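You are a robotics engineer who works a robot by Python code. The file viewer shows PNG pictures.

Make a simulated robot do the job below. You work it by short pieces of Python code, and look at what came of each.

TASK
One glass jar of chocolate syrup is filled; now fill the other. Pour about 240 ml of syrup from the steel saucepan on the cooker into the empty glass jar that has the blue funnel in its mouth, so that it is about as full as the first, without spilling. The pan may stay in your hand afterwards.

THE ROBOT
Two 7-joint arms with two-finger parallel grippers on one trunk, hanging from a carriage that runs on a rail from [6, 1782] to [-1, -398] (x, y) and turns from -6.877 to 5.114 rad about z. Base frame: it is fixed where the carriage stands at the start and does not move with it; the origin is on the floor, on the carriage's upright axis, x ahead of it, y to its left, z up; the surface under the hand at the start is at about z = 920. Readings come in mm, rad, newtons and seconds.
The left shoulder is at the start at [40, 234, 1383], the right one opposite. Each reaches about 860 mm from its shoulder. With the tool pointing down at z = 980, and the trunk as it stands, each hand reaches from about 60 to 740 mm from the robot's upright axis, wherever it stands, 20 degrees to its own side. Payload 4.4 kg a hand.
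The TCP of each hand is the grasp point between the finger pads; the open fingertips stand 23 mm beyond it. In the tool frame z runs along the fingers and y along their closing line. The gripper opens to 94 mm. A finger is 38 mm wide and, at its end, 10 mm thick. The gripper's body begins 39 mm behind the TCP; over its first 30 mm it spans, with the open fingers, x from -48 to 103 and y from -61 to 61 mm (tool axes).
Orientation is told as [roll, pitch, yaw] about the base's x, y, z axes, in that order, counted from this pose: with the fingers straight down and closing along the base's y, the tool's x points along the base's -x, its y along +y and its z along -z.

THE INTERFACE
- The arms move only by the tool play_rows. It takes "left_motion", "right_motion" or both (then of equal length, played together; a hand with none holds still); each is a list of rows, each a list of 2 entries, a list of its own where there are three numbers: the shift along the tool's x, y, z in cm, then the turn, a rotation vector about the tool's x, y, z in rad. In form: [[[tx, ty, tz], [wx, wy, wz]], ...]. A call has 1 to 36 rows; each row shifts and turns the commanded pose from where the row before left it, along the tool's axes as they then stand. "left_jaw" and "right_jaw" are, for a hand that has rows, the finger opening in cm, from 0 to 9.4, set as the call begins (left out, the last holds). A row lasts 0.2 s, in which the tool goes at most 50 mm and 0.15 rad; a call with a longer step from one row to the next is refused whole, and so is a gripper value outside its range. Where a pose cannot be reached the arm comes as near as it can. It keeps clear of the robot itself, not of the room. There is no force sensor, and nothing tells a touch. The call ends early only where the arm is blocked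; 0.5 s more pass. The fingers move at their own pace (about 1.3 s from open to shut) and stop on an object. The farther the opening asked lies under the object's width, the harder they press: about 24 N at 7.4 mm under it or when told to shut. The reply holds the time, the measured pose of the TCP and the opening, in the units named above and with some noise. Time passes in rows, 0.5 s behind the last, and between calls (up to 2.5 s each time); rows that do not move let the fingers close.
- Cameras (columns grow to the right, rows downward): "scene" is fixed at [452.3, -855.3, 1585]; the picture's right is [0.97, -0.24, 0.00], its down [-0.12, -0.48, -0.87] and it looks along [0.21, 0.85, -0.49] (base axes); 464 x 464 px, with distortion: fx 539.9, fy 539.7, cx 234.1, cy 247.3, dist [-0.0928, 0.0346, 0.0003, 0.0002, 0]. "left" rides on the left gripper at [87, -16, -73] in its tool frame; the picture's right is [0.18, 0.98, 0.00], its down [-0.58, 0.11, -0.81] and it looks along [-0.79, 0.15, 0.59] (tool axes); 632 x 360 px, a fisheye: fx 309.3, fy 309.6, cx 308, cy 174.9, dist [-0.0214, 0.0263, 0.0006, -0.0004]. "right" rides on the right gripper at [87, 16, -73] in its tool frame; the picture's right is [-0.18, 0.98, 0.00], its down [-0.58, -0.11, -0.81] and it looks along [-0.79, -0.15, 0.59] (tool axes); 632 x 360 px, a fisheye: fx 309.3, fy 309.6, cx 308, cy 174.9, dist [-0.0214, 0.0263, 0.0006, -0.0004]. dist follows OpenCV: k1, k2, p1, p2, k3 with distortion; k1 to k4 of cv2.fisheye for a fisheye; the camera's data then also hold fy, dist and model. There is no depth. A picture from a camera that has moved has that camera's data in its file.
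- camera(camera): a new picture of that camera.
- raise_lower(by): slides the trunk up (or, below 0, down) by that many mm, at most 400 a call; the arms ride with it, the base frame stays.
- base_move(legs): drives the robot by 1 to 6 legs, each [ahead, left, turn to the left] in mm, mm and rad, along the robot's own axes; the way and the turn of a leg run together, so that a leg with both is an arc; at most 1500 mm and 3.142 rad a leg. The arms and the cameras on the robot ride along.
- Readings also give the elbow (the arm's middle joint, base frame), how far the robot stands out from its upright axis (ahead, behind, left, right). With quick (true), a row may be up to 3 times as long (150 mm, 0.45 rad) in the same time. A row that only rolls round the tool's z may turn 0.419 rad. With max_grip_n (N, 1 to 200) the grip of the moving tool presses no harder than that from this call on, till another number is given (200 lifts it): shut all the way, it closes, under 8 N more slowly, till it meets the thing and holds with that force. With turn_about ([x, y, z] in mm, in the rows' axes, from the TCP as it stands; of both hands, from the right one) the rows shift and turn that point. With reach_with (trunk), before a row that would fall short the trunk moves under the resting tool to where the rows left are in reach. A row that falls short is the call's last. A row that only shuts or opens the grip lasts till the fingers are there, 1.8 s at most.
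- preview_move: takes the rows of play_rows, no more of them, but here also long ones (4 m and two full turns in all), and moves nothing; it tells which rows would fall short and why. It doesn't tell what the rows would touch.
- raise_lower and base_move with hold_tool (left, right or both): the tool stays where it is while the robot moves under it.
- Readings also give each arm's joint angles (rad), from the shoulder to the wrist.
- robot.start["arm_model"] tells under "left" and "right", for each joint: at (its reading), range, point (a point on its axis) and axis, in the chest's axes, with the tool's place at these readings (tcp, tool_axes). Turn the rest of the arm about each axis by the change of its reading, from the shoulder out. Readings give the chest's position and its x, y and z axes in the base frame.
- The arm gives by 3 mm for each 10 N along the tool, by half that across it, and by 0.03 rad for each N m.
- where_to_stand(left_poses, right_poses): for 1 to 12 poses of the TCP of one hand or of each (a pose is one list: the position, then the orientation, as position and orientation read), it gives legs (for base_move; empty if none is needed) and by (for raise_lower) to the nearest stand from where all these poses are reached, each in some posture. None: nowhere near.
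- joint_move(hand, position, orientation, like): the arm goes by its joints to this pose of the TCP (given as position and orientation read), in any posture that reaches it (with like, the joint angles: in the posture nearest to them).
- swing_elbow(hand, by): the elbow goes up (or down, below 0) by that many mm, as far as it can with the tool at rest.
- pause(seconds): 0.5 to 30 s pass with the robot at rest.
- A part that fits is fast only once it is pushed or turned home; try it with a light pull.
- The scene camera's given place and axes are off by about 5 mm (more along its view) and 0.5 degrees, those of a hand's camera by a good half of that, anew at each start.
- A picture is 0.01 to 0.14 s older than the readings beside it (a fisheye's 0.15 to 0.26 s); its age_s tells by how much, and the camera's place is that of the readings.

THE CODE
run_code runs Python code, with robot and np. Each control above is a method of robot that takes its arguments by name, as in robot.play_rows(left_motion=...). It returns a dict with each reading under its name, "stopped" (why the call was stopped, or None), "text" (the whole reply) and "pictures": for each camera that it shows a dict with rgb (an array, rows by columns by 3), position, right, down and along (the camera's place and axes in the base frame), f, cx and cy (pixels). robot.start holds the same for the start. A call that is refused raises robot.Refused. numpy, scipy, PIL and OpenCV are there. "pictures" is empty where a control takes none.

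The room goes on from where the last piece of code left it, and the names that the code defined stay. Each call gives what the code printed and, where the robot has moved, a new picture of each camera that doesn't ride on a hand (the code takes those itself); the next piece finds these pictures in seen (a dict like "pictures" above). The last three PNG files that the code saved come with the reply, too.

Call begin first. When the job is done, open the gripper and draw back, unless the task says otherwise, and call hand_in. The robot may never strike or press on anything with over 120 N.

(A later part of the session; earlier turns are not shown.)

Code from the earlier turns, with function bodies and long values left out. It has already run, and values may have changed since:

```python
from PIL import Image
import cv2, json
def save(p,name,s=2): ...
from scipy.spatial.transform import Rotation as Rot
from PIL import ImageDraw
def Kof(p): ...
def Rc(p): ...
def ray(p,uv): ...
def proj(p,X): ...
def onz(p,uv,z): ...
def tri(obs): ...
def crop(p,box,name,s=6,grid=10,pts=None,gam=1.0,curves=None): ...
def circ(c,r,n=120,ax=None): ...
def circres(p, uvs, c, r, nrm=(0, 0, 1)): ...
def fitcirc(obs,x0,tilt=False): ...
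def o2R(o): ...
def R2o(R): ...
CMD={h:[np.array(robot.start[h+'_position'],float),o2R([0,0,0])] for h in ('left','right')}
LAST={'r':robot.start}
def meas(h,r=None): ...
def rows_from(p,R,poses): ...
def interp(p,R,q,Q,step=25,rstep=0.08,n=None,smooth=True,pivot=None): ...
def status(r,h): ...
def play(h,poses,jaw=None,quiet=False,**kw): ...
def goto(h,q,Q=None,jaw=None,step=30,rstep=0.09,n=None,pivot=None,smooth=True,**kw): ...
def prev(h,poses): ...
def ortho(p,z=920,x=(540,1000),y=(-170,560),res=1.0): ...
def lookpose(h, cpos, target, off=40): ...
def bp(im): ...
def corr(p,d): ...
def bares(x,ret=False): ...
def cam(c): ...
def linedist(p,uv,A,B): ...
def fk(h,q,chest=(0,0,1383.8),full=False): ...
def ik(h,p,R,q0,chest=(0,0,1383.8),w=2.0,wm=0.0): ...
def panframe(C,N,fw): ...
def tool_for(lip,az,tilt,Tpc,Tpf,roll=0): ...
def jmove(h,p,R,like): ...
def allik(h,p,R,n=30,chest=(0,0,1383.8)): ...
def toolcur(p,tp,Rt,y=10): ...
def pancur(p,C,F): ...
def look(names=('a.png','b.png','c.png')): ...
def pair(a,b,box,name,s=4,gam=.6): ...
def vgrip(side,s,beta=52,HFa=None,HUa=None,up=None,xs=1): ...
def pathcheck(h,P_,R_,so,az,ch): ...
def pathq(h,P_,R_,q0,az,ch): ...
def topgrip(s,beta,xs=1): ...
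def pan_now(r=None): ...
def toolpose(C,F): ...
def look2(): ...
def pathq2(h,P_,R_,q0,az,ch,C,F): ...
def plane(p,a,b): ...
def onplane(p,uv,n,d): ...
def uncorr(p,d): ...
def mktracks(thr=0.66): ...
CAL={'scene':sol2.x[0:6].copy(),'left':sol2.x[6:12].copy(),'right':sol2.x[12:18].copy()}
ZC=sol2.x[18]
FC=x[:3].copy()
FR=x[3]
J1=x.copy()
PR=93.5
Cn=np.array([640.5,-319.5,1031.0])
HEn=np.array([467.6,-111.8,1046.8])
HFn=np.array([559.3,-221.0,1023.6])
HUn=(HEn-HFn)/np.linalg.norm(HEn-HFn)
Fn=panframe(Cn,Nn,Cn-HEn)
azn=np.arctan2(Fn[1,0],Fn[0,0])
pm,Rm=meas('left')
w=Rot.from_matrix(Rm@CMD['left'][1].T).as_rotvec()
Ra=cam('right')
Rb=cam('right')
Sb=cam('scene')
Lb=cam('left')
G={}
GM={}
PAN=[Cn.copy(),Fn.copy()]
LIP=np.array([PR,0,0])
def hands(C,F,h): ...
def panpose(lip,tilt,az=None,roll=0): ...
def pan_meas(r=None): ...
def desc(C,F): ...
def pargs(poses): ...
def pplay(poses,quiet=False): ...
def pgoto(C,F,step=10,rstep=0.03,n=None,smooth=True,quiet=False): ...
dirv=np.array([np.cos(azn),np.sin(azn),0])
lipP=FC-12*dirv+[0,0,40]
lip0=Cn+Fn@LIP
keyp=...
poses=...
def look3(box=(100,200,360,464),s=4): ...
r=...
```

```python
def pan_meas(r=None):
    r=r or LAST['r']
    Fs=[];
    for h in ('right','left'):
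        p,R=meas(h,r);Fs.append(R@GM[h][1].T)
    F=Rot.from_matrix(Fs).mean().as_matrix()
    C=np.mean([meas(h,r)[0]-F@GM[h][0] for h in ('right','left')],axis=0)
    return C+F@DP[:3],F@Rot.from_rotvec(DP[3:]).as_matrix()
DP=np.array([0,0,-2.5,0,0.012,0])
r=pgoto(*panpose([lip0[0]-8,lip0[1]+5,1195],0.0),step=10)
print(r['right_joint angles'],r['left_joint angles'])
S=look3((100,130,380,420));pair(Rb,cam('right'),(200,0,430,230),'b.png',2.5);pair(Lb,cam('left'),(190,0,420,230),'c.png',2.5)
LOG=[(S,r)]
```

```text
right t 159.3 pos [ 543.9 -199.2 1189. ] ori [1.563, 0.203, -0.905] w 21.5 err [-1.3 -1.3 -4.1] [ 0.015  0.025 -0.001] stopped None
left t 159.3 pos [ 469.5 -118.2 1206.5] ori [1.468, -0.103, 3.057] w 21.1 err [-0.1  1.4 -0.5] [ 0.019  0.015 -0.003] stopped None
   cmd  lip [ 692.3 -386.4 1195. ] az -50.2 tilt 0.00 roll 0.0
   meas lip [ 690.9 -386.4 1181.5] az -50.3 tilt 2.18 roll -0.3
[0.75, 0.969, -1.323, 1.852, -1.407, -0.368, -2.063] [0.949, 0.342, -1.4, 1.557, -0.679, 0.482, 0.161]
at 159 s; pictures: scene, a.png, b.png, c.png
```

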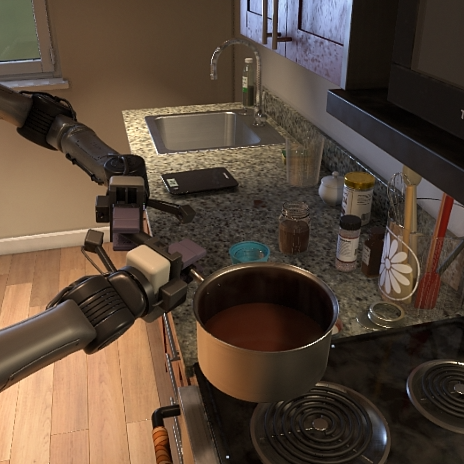

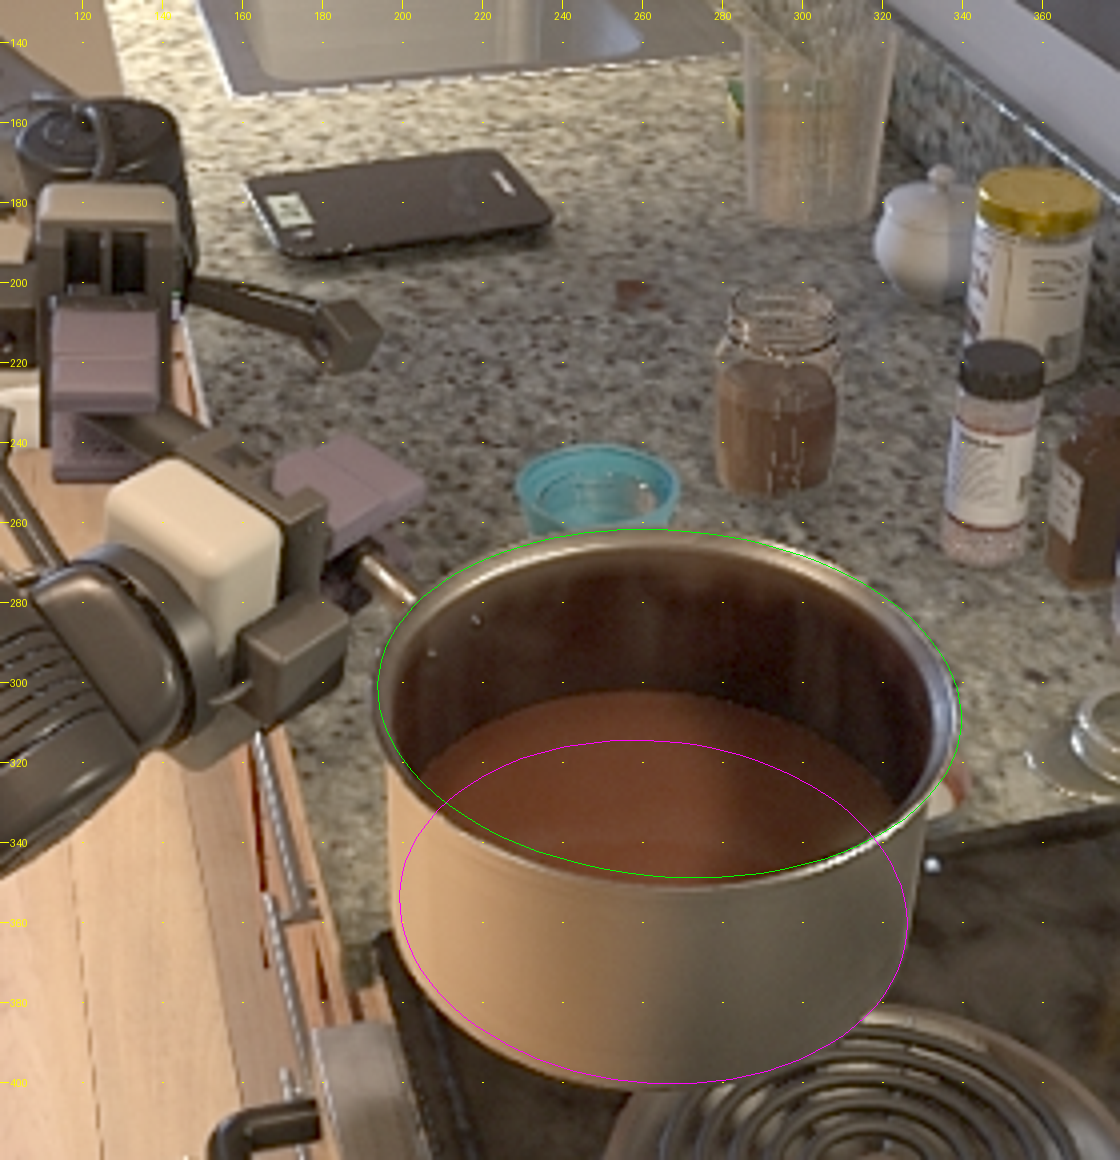

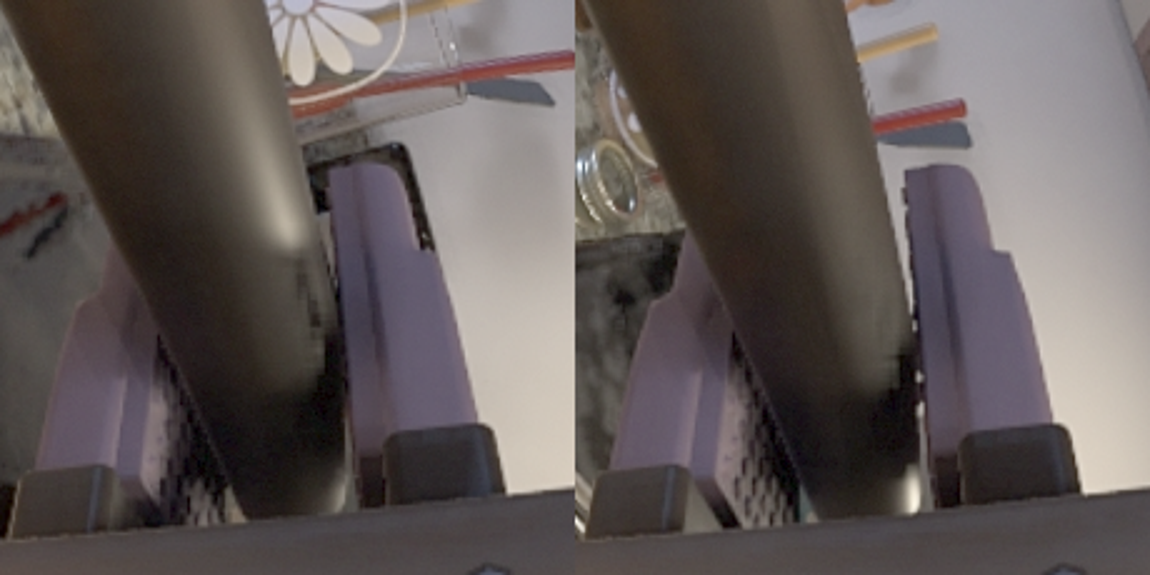

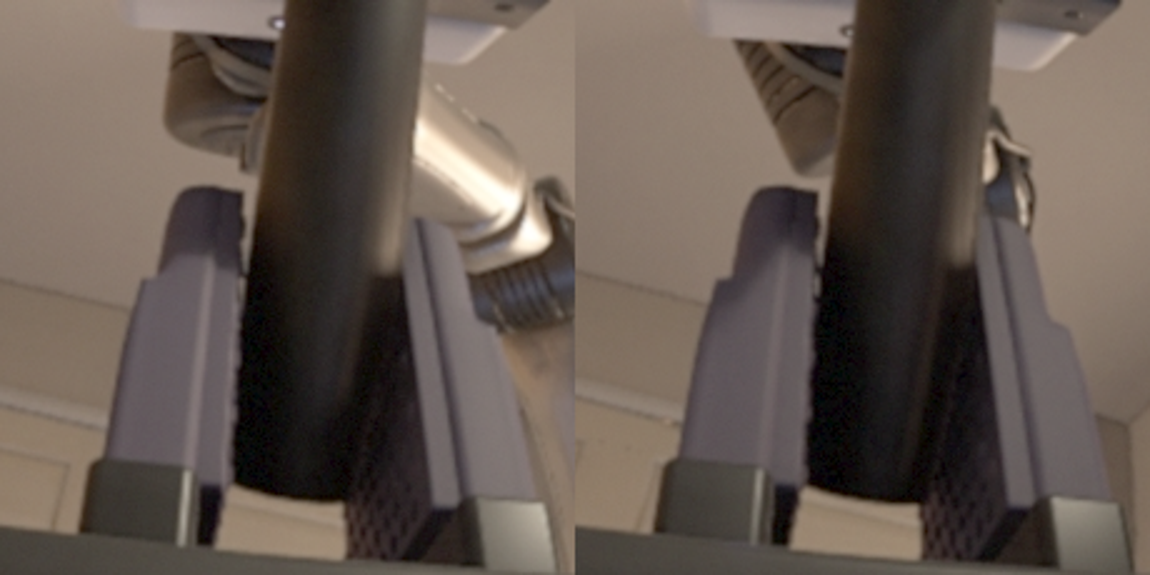

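```python
tgt=np.array([lipP[0]-12,lipP[1]+14,1195]);st=PAN[0]+PAN[1]@LIP
for f in (0.3,0.62,1.0):
    r=pgoto(*panpose(st+(tgt-st)*f,0.0),step=10)
    print(r['right_joint angles'],r['left_joint angles'],r['chest position'])
    LOG.append((cam('scene'),r))
    if max(r['right_gripper_width'],r['left_gripper_width'])>23 or abs(r['right_joint angles'][5])<0.15: break
S=look3((90,80,340,320),5);pair(Rb,cam('right'),(200,0,430,230),'b.png',2.5);pair(Lb,cam('left'),(190,0,420,230),'c.png',2.5)
```

```text
right t 163.9 pos [ 544.4  -62.3 1191.8] ori [1.571, 0.189, -0.908] w 21.5 err [-0.518 -2.306 -1.3  ] [ 0.008  0.01  -0.005] stopped None
left t 163.9 pos [ 470.3   17.2 1209.2] ori [1.477, -0.093, 3.061] w 21.1 err [ 0.982 -1.106  2.2  ] [0.01  0.006 0.002] stopped None
   cmd  lip [ 692.  -248.5 1195. ] az -50.2 tilt 0.00 roll 0.0
   meas lip [ 691.8 -250.4 1188.3] az -50.3 tilt 1.39 roll -0.0
[0.864, 0.688, -1.466, 1.854, -0.915, -0.559, -2.611] [0.866, 0.642, -1.278, 1.7, -0.611, 0.661, 0.077] [-0.3, -0.5, 1467.9]
right t 169.0 pos [ 543.1   85.9 1193.1] ori [1.571, 0.191, -0.908] w 21.5 err [-1.517 -1.206  0.   ] [ 0.01   0.012 -0.005] stopped None
left t 169.0 pos [ 469.6  165.6 1208.9] ori [1.477, -0.094, 3.058] w 21.1 err [0.583 0.194 1.9  ] [ 0.01   0.007 -0.001] stopped None
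   cmd  lip [ 691.7 -101.4 1195. ] az -50.2 tilt 0.00 roll 0.0
   meas lip [ 690.5 -102.3 1188.4] az -50.4 tilt 1.46 roll -0.1
[0.962, 0.328, -1.595, 1.681, -0.757, -0.754, -2.74] [0.77, 0.908, -1.136, 1.682, -0.483, 0.948, -0.049] [-0.3, -0.6, 1467.1]
right t 174.8 pos [ 543.9  259.4 1192. ] ori [1.574, 0.189, -0.907] w 21.5 err [-0.359 -2.387 -1.1  ] [ 0.01   0.008 -0.005] stopped None
left t 174.8 pos [ 469.6  339.7 1208.4] ori [1.477, -0.094, 3.058] w 21.1 err [ 0.941 -0.387  1.4  ] [ 0.01   0.007 -0.001] stopped None
   cmd  lip [ 691.4   73.3 1195. ] az -50.2 tilt 0.00 roll 0.0
   meas lip [ 690.9   71.5 1187.9] az -50.4 tilt 1.40 roll 0.0
[1.0, -0.14, -1.651, 1.22, -0.726, -0.785, -2.695] [0.728, 1.098, -1.058, 1.422, -0.354, 1.368, -0.199] [-0.3, -0.8, 1467.1]
at 175 s; pictures: scene, a.png, b.png, c.png
```

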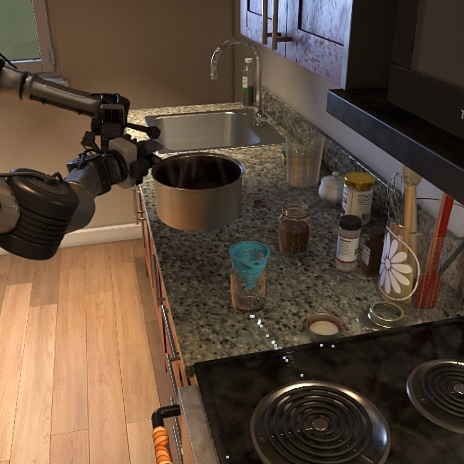

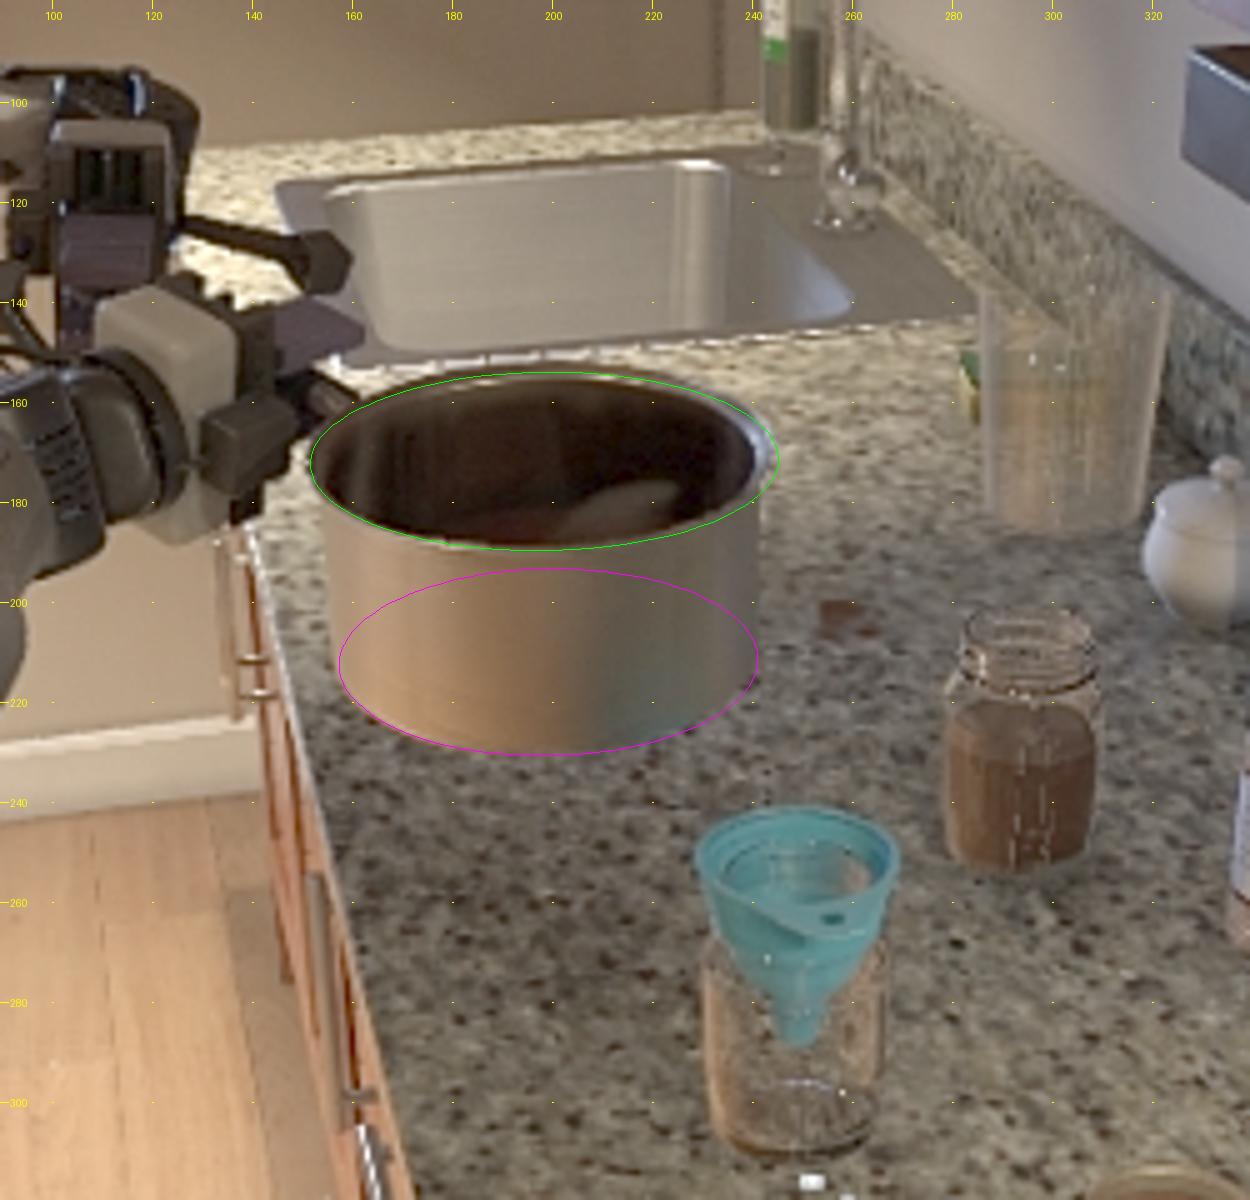

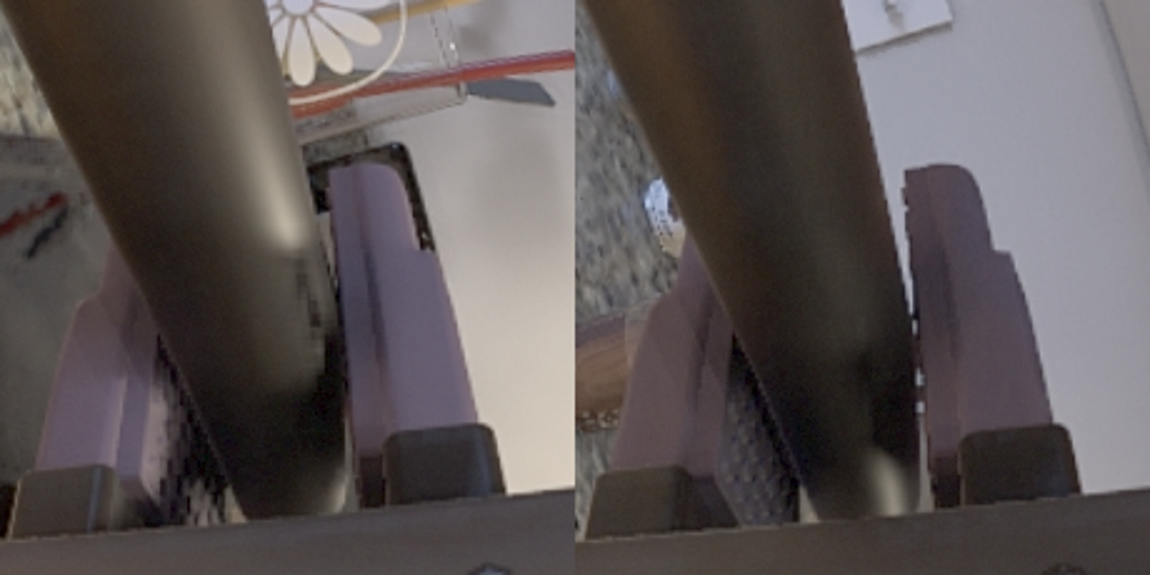

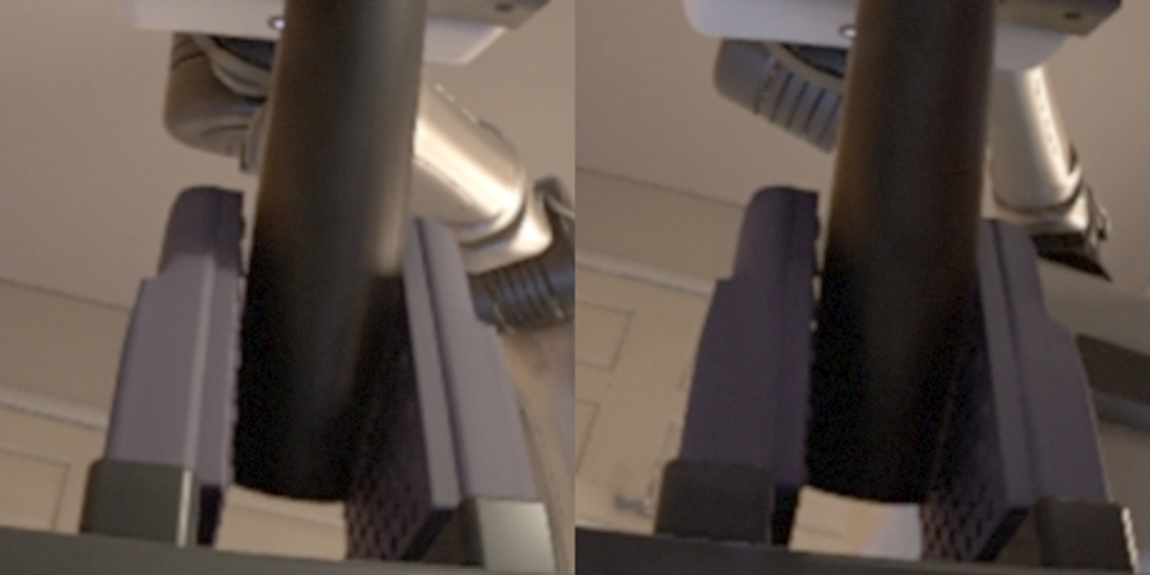

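```python
print(list(r['pictures']))
def vol(th,R=86,H=88,head=0):
    u=np.linspace(-R,R,800);w=2*np.sqrt(R*R-u*u);h=np.clip(H+head/np.cos(th)-(R-u)*np.tan(th),0,None)
    return np.trapezoid(w*h,u)/1000
for H in (84,88,92):
    V0=np.pi*86**2*(H-62.3)/1000
    ths=np.radians(np.arange(20,70,.1));vs=np.array([vol(t,H=H) for t in ths])
    print(H,round(V0),'start',np.degrees(np.interp(-V0,-vs,ths)).round(1),'end',np.degrees(np.interp(-(V0-240),-vs,ths)).round(1))
def clearance(C,F):
    pts=np.vstack([circ(FC,42,90),circ(FC+[0,-51,0],15,30)])
    q=(pts-C)@F;rr=np.hypot(q[:,0],q[:,1]);z=q[:,2]
    d1=np.hypot(np.maximum(rr-89.5,0),np.maximum(np.maximum(z,-93-z),0))
    d2=np.hypot(rr-91,z)-3
    return min(d1.min(),d2.min())
lipxy=(FC-11*dirv)[:2]
def lipz(t,cl=8):
    for z in np.arange(1055,1200,0.5):
        if clearance(*panpose([*lipxy,z],t))>cl: return z
for t in (0,10,20,25,30,35,38,40,45,50,55): print(t,lipz(np.radians(t)))
poses=interp(*PAN,*panpose([*lipxy,1140],np.radians(24)),8,0.025,None,True,LIP)
print(len(poses),min(clearance(C-[0,0,8],F) for C,F in poses))
r=pplay(poses);print(r['right_joint angles'],r['left_joint angles'])
S=look3((120,100,320,320),6);LOG.append((S,r));pair(Rb,cam('right'),(200,0,430,230),'b.png',2.5);pair(Lb,cam('left'),(190,0,420,230),'c.png',2.5)
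```

```text
[]
84 504 start 40.1 end 53.5
88 597 start 38.8 end 49.7
92 690 start 37.9 end 47.1
0 1146.0
10 1143.5
20 1137.5
25 1121.0
30 1106.5
35 1096.5
38 1091.0
40 1088.0
45 1081.5
50 1076.5
55 1071.5
27 11.15435009902211
right t 180.5 pos [ 568.5  230.3 1235.8] ori [1.563, 0.606, -0.91] w 21.5 err [-1.122 -1.434  0.339] [ 0.01   0.006 -0.004] stopped None
left t 180.5 pos [ 503.9  297.6 1294.2] ori [1.161, -0.376, 3.131] w 21.0 err [ 0.257 -0.877  1.892] [ 0.008  0.005 -0.003] stopped None
   cmd  lip [ 704.    58.6 1140. ] az -50.2 tilt 24.00 roll -0.0
   meas lip [ 701.2   59.1 1135.1] az -50.4 tilt 25.28 roll 0.1
[0.986, -0.054, -1.48, 1.333, -0.621, -0.705, -2.499] [1.079, 1.087, -1.189, 1.548, -0.597, 1.307, 0.443]
at 181 s; pictures: scene, a.png, b.png, c.png
```

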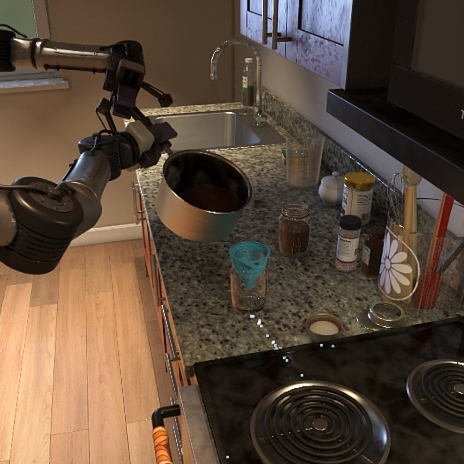

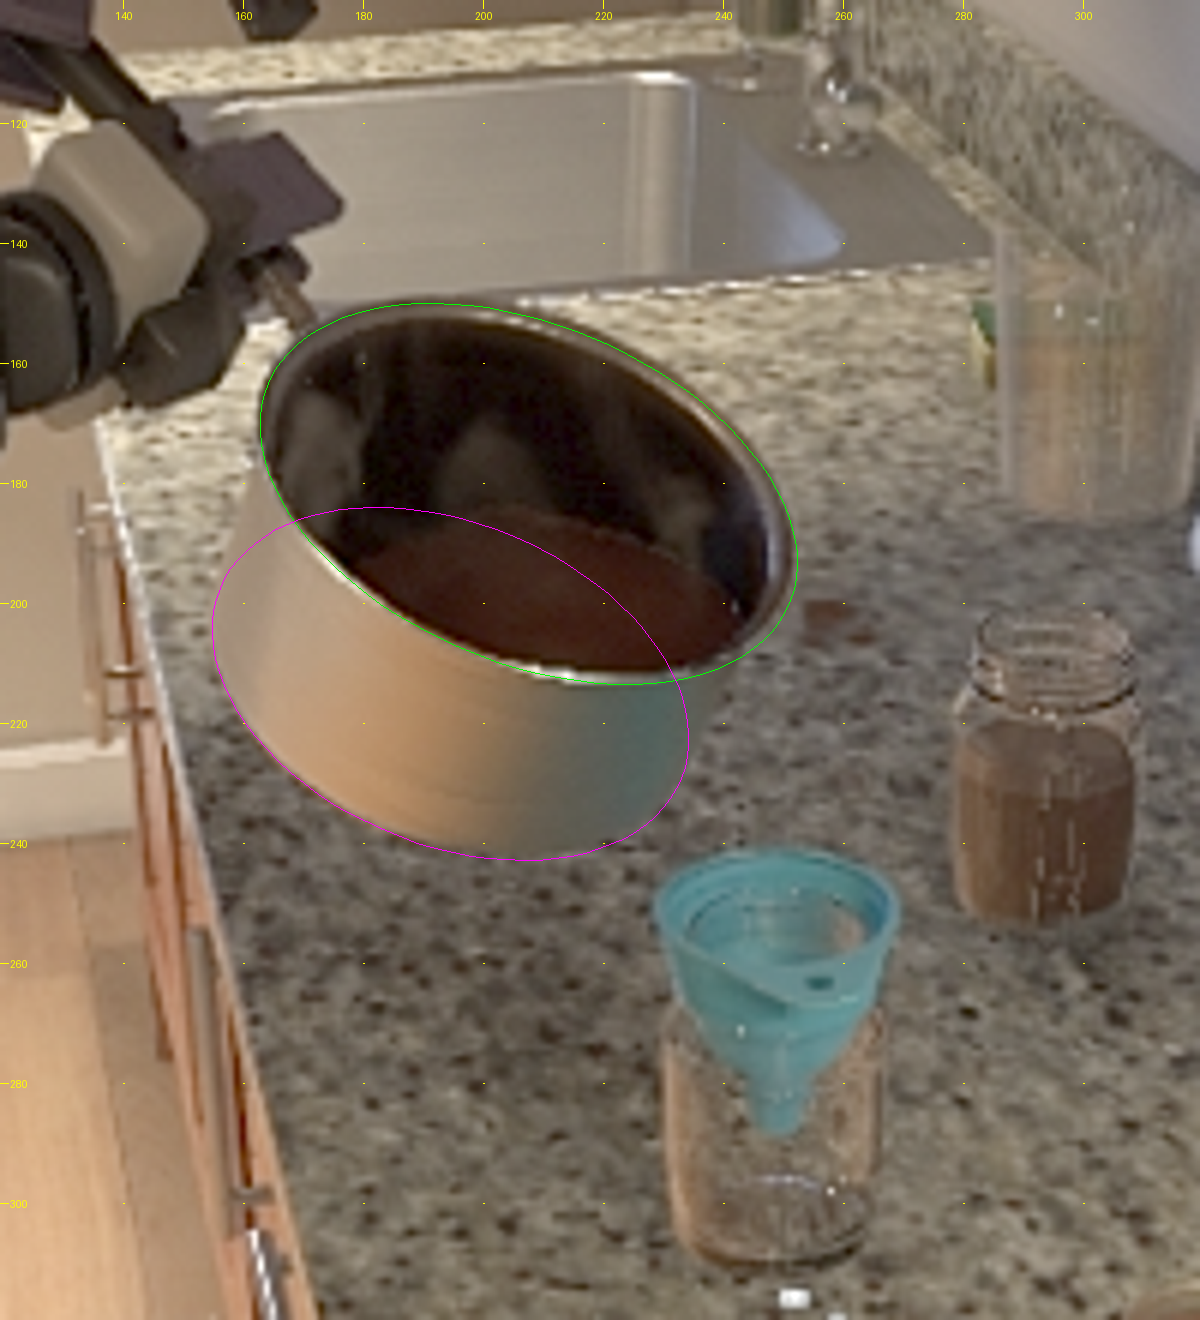

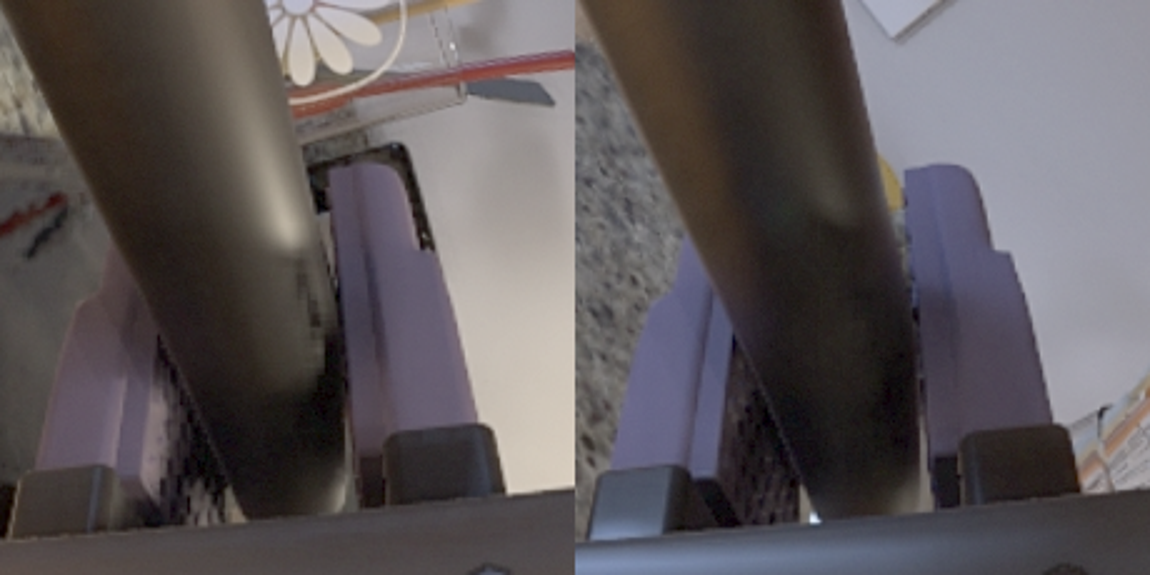

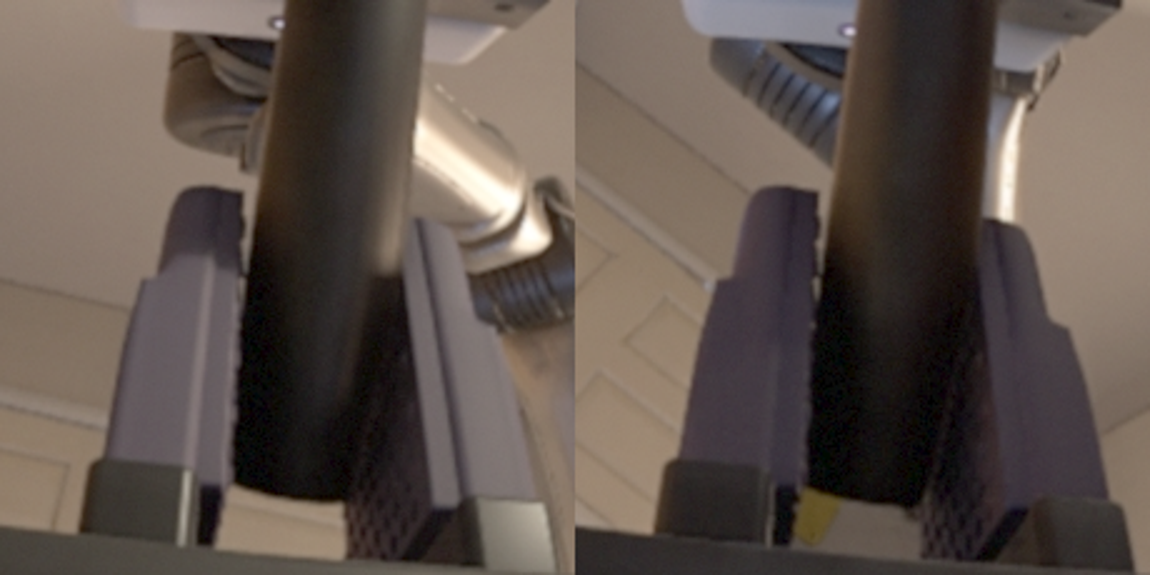

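```python
TT=np.array([20,25,30,35,38,40,45,50,55,60.]);ZZ=np.array([1141,1124,1109.5,1099.5,1094,1091,1085,1081,1077,1075.])
OFF={'lip':np.array([-2.8,0.5,-5.]),'t':1.3}
def want(t):   # commanded pan pose for a true tilt of t degrees
    return panpose(np.array([*lipxy,np.interp(t,TT,ZZ)])-OFF['lip'],np.radians(t-OFF['t']))
def truetilt(r=None): return np.degrees(Rot.from_matrix(pan_meas(r)[1]).as_euler('ZYX')[1])
def surf(C,F,Vml,H=88,R=86):
    # outline of the syrup surface
    th=np.arccos(F[2,2]);hs=np.linspace(-60,15,150);vs=[vol(th,R,H,h) for h in hs];head=np.interp(Vml,vs,hs)
    z=(C+F@[R,0,0])[2]+head
    t=np.linspace(0,2*np.pi,120);P_=C+R*(np.outer(np.cos(t),F[:,0])+np.outer(np.sin(t),F[:,1]))
    k=(z-P_[:,2])/F[2,2];P_=P_+np.outer(k,F[:,2])
    return P_[k>-H],head
poses=interp(*PAN,*want(34),5,0.015,None,True,LIP)
print(len(poses),min(clearance(C+OFF['lip'],F) for C,F in poses))
r=pplay(poses);print(clearance(*pan_meas()))
robot.pause(seconds=1)
S=cam('scene');C,F=pan_meas();LOG.append((S,r))
sf,head=surf(C,F,597);print('head',head)
lip=C+F@LIP
crop(S,(160,150,290,320),'a.png',7,gam=.5,curves=[pancur(S,C,F)[0],proj(S,sf),proj(S,[lip,[lip[0],lip[1],FC[2]]]),proj(S,circ(FC,FR))])
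crop(S,(160,150,290,320),'b.png',7,gam=.5)
```

```text
16 8.553493065483863
right t 184.2 pos [ 582.3  216.4 1233.3] ori [1.559, 0.757, -0.909] w 21.5 err [-0.973 -1.8   -0.701] [ 0.01   0.004 -0.001] stopped None
left t 184.2 pos [ 523.8  275.7 1304. ] ori [1.031, -0.474, -3.096] w 21.0 err [ 0.316 -1.807 -0.338] [ 0.008  0.008 -0.001] stopped None
   cmd  lip [ 706.8   58.1 1106.5] az -50.2 tilt 32.70 roll 0.0
   meas lip [ 704.1   59.1 1100.3] az -50.2 tilt 34.00 roll 0.1
9.70884872596396
head -6.890247559206544
at 186 s; pictures: scene, a.png, b.png
```

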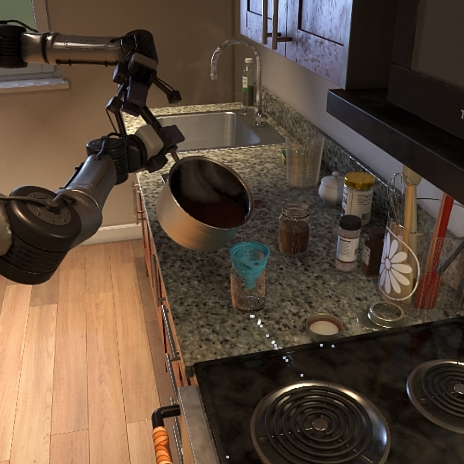

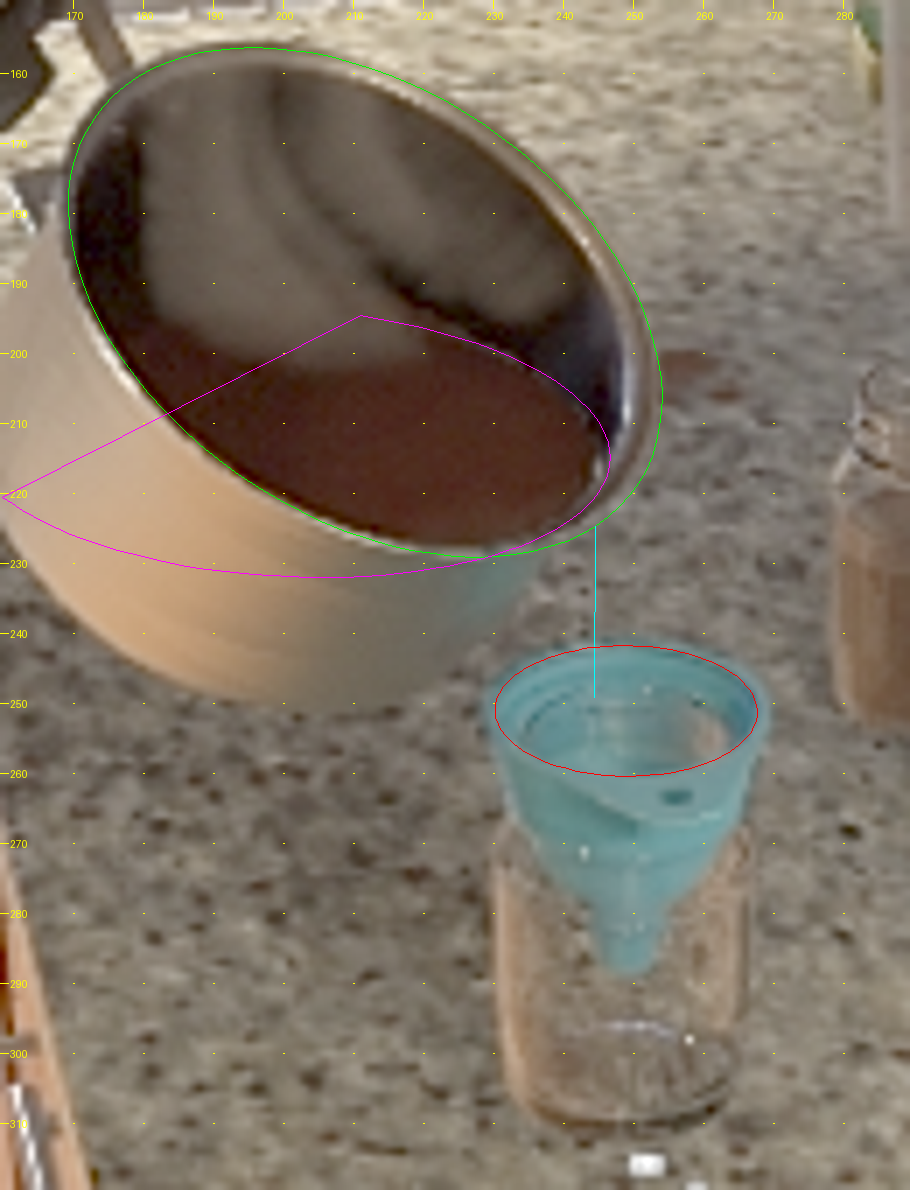

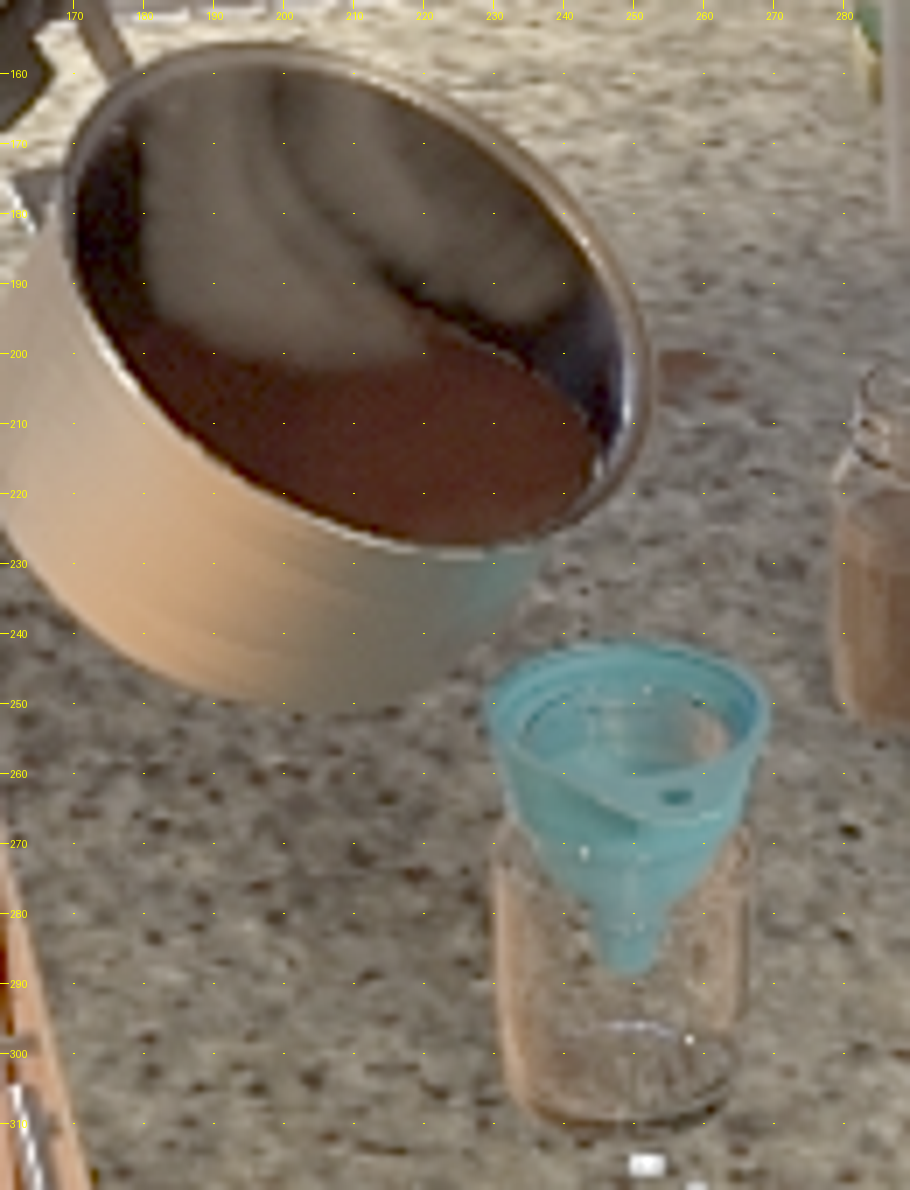

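```python
DP[:3]+=F.T@np.array([-2.3,0.5,1.3]); OFF['lip']=OFF['lip']+[-2.3,0.5,1.0]
lipxy=(FC-10*dirv)[:2]; ZZ=ZZ+1.5
r=pgoto(*want(35),n=6); print(clearance(*pan_meas()))
refs=[cam('scene') for i in range(2)]
REF=np.mean([p['rgb'].astype(float) for p in refs],axis=0)
def mask_poly(uv):
    m=np.zeros((464,464),np.uint8);cv2.fillPoly(m,[np.round(uv*16).astype(np.int32)],1,shift=4);return m>0
MF=mask_poly(proj(refs[0],circ(FC,FR-1)))
def blue(a): a=a.astype(float);return (a[...,2]+a[...,1])/2-a[...,0]
MFb=MF&(blue(REF)>15)
def feats(p):
    a=p['rgb'].astype(float)
    brown=(blue(a)<0)&MFb
    return int(brown.sum()),int(MFb.sum())
FR_=[]
def snap(tag):
    r=robot.camera(camera='scene');p=corr(r['pictures']['scene'],CAL['scene'])
    t=truetilt();FR_.append((p,tag,t,LAST['r']['clock']));f=feats(p);print(tag,'clock',LAST['r']['clock'],'tilt %.2f'%t,f,np.round(pan_meas()[0]+pan_meas()[1]@LIP,1),LAST['r']['right_gripper_width']);return f
def strip(fr,name,box=(205,205,285,320),s=4,gam=.55,cols=4):
    x0,y0,x1,y1=box;ims=[]
    for p,tag,t,c in fr:
        a=(255*(p['rgb'][y0:y1,x0:x1]/255.)**gam).astype(np.uint8);im=Image.fromarray(a).resize(((x1-x0)*s,(y1-y0)*s),Image.BICUBIC)
        ImageDraw.Draw(im).text((4,(y1-y0)*s-14),'%s %.1f t%.1f'%(tag,t,c),fill='yellow');ims.append(np.array(im))
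    while len(ims)%cols: ims.append(ims[0]*0)
    Image.fromarray(np.vstack([np.hstack(ims[i:i+cols]) for i in range(0,len(ims),cols)])).save(name)
f0=snap('ref')[0]
seen_n=0
for t in (36.5,37.5,38.5,39.5,40.5,41.5,42.5):
    pgoto(*want(t),n=2,smooth=False,quiet=True)
    f=snap('up')
    if f[0]>f0+8: seen_n+=1
    if seen_n>=2 or f[0]>0.5*f[1]: break
TLAST=t
pgoto(*want(t-4),n=3,smooth=False,quiet=True);snap('back')
for i in range(2):
    LAST['r']=robot.pause(seconds=1);snap('wait')
strip(FR_,'a.png')
crop(FR_[-1][0],(160,150,320,340),'b.png',6,gam=.55,grid=20)
```

```text
right t 187.4 pos [ 587.4  213.8 1235.9] ori [1.557, 0.773, -0.912] w 21.5 err [-0.256 -1.397 -0.109] [ 0.008  0.004 -0.003] stopped None
left t 187.4 pos [ 529.   272.  1309.3] ori [1.018, -0.482, -3.092] w 21.0 err [ 0.34  -1.551  1.501] [ 0.006  0.005 -0.003] stopped None
   cmd  lip [ 709.8   56.8 1105. ] az -50.2 tilt 33.70 roll 0.0
   meas lip [ 704.9   58.2 1102. ] az -50.3 tilt 34.86 roll 0.1
10.545035474228612
ref clock 187.4 tilt 34.86 (0, 499) [ 704.9   58.2 1102. ] 21.5
up clock 189.1 tilt 36.39 (0, 499) [ 704.6   59.  1099.1] 21.5
up clock 190.4 tilt 37.59 (0, 499) [ 703.    57.4 1096.9] 21.5
up clock 191.9 tilt 38.51 (0, 499) [ 702.8   57.2 1094.8] 21.5
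up clock 193.3 tilt 39.47 (0, 499) [ 704.2   58.9 1093.3] 21.5
up clock 194.9 tilt 40.35 (0, 499) [ 703.8   58.  1094.2] 21.5
up clock 196.5 tilt 41.59 (0, 499) [ 704.6   61.  1091.8] 21.5
up clock 199.0 tilt 42.51 (0, 499) [ 706.2   59.9 1091.7] 21.5
back clock 201.0 tilt 38.64 (0, 499) [ 705.2   60.3 1094.6] 21.5
wait clock 202.9 tilt 38.76 (0, 499) [ 704.6   60.7 1093.8] 21.5
wait clock 205.0 tilt 38.76 (0, 499) [ 704.6   60.7 1093.8] 21.5
at 206 s; pictures: scene, a.png, b.png
```

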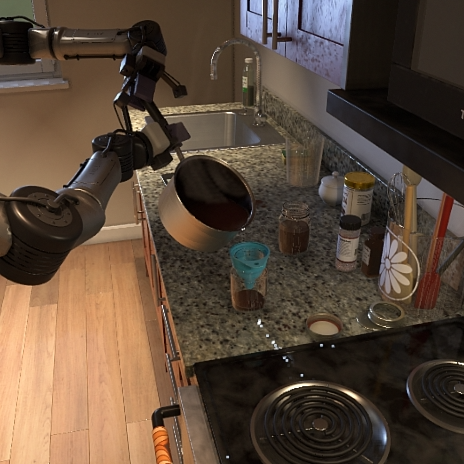

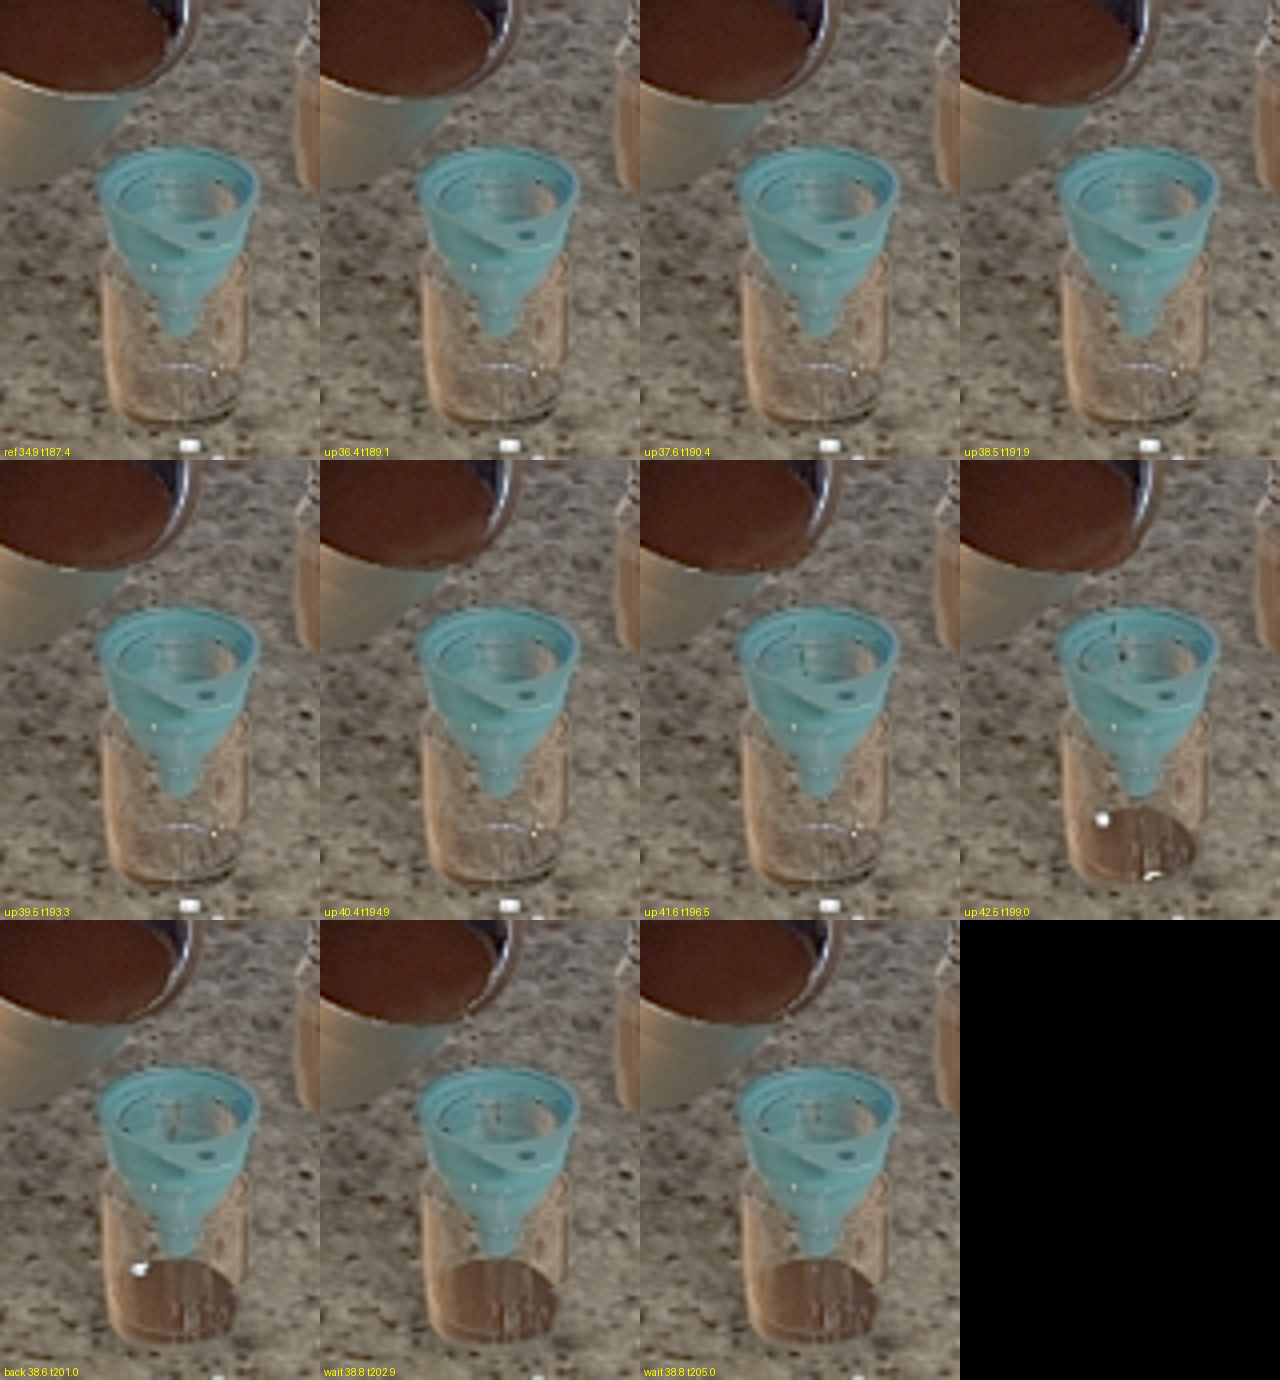

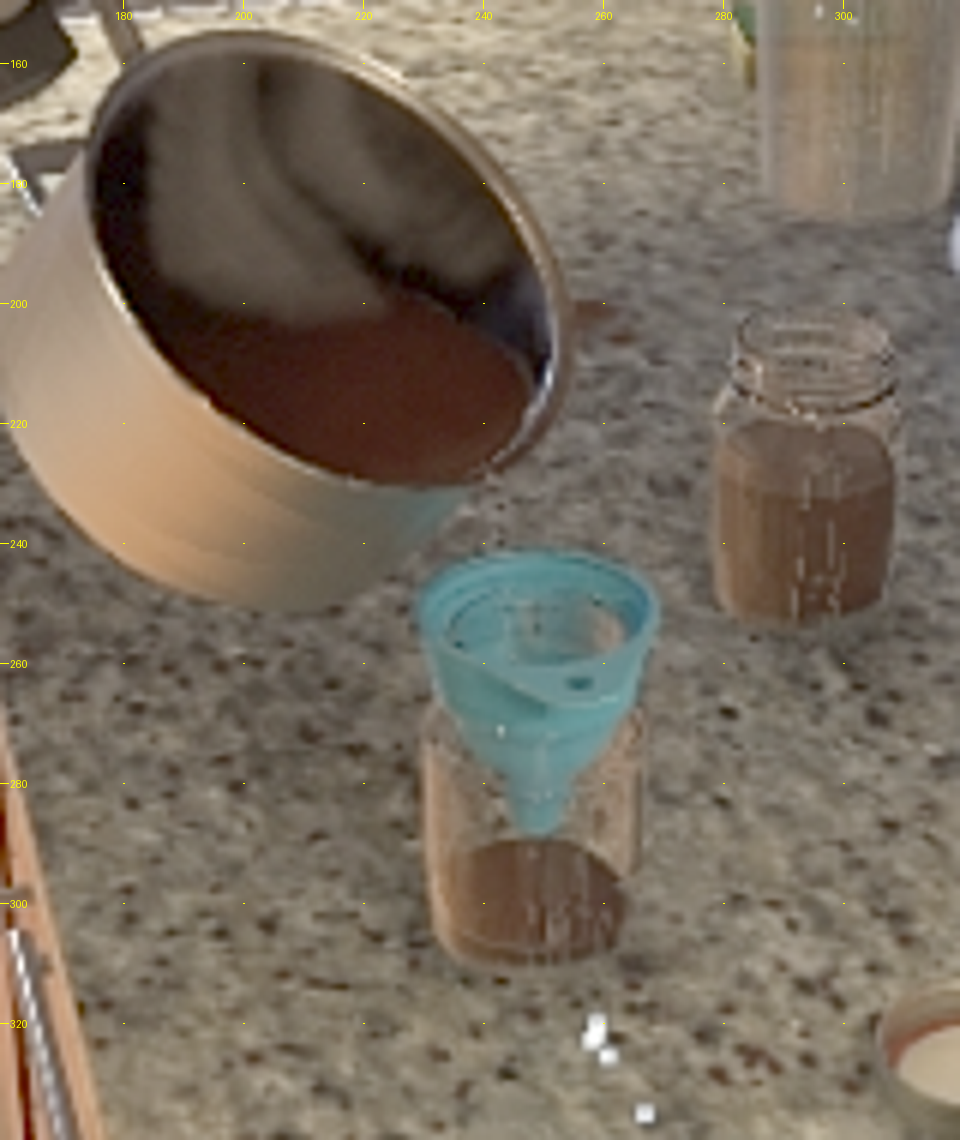

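```python
def avgpic(n=3):
    ps_=[cam('scene') for i in range(n)];p=dict(ps_[0]);p['rgb']=np.mean([q['rgb'] for q in ps_],axis=0).round().astype(np.uint8);return p
A=avgpic()
B=dict(A);B['rgb']=REF.round().astype(np.uint8)
pair(B,A,(185,235,305,345),'a.png',6)
JC=np.array([710.5,49.5])
def lev(p,z,c=JC,r=35.3): return proj(p,circ([c[0],c[1],z],r))
crop(A,(222,255,278,318),'b.png',14,gam=.55,grid=5,curves=[lev(A,ZC+9),lev(A,ZC+64.8)])
crop(A,(268,195,324,258),'c.png',14,gam=.55,grid=5,curves=[lev(A,J1[2],J1[:2])])
for z in (5,10,20,30,40,50,55,60,65,70): 
    c=lev(A,ZC+z);print(z,c[:,1].max().round(1),c[:,1].min().round(1),c[:,1].mean().round(1))
```

```text
5 311.6 292.4 301.9
10 309.7 290.5 300.0
20 305.7 286.7 296.1
30 301.8 282.9 292.2
40 297.8 279.0 288.2
50 293.7 275.1 284.2
55 291.7 273.1 282.2
60 289.6 271.1 280.2
65 287.6 269.1 278.2
70 285.5 267.1 276.2
at 206 s; pictures: a.png, b.png, c.png
```

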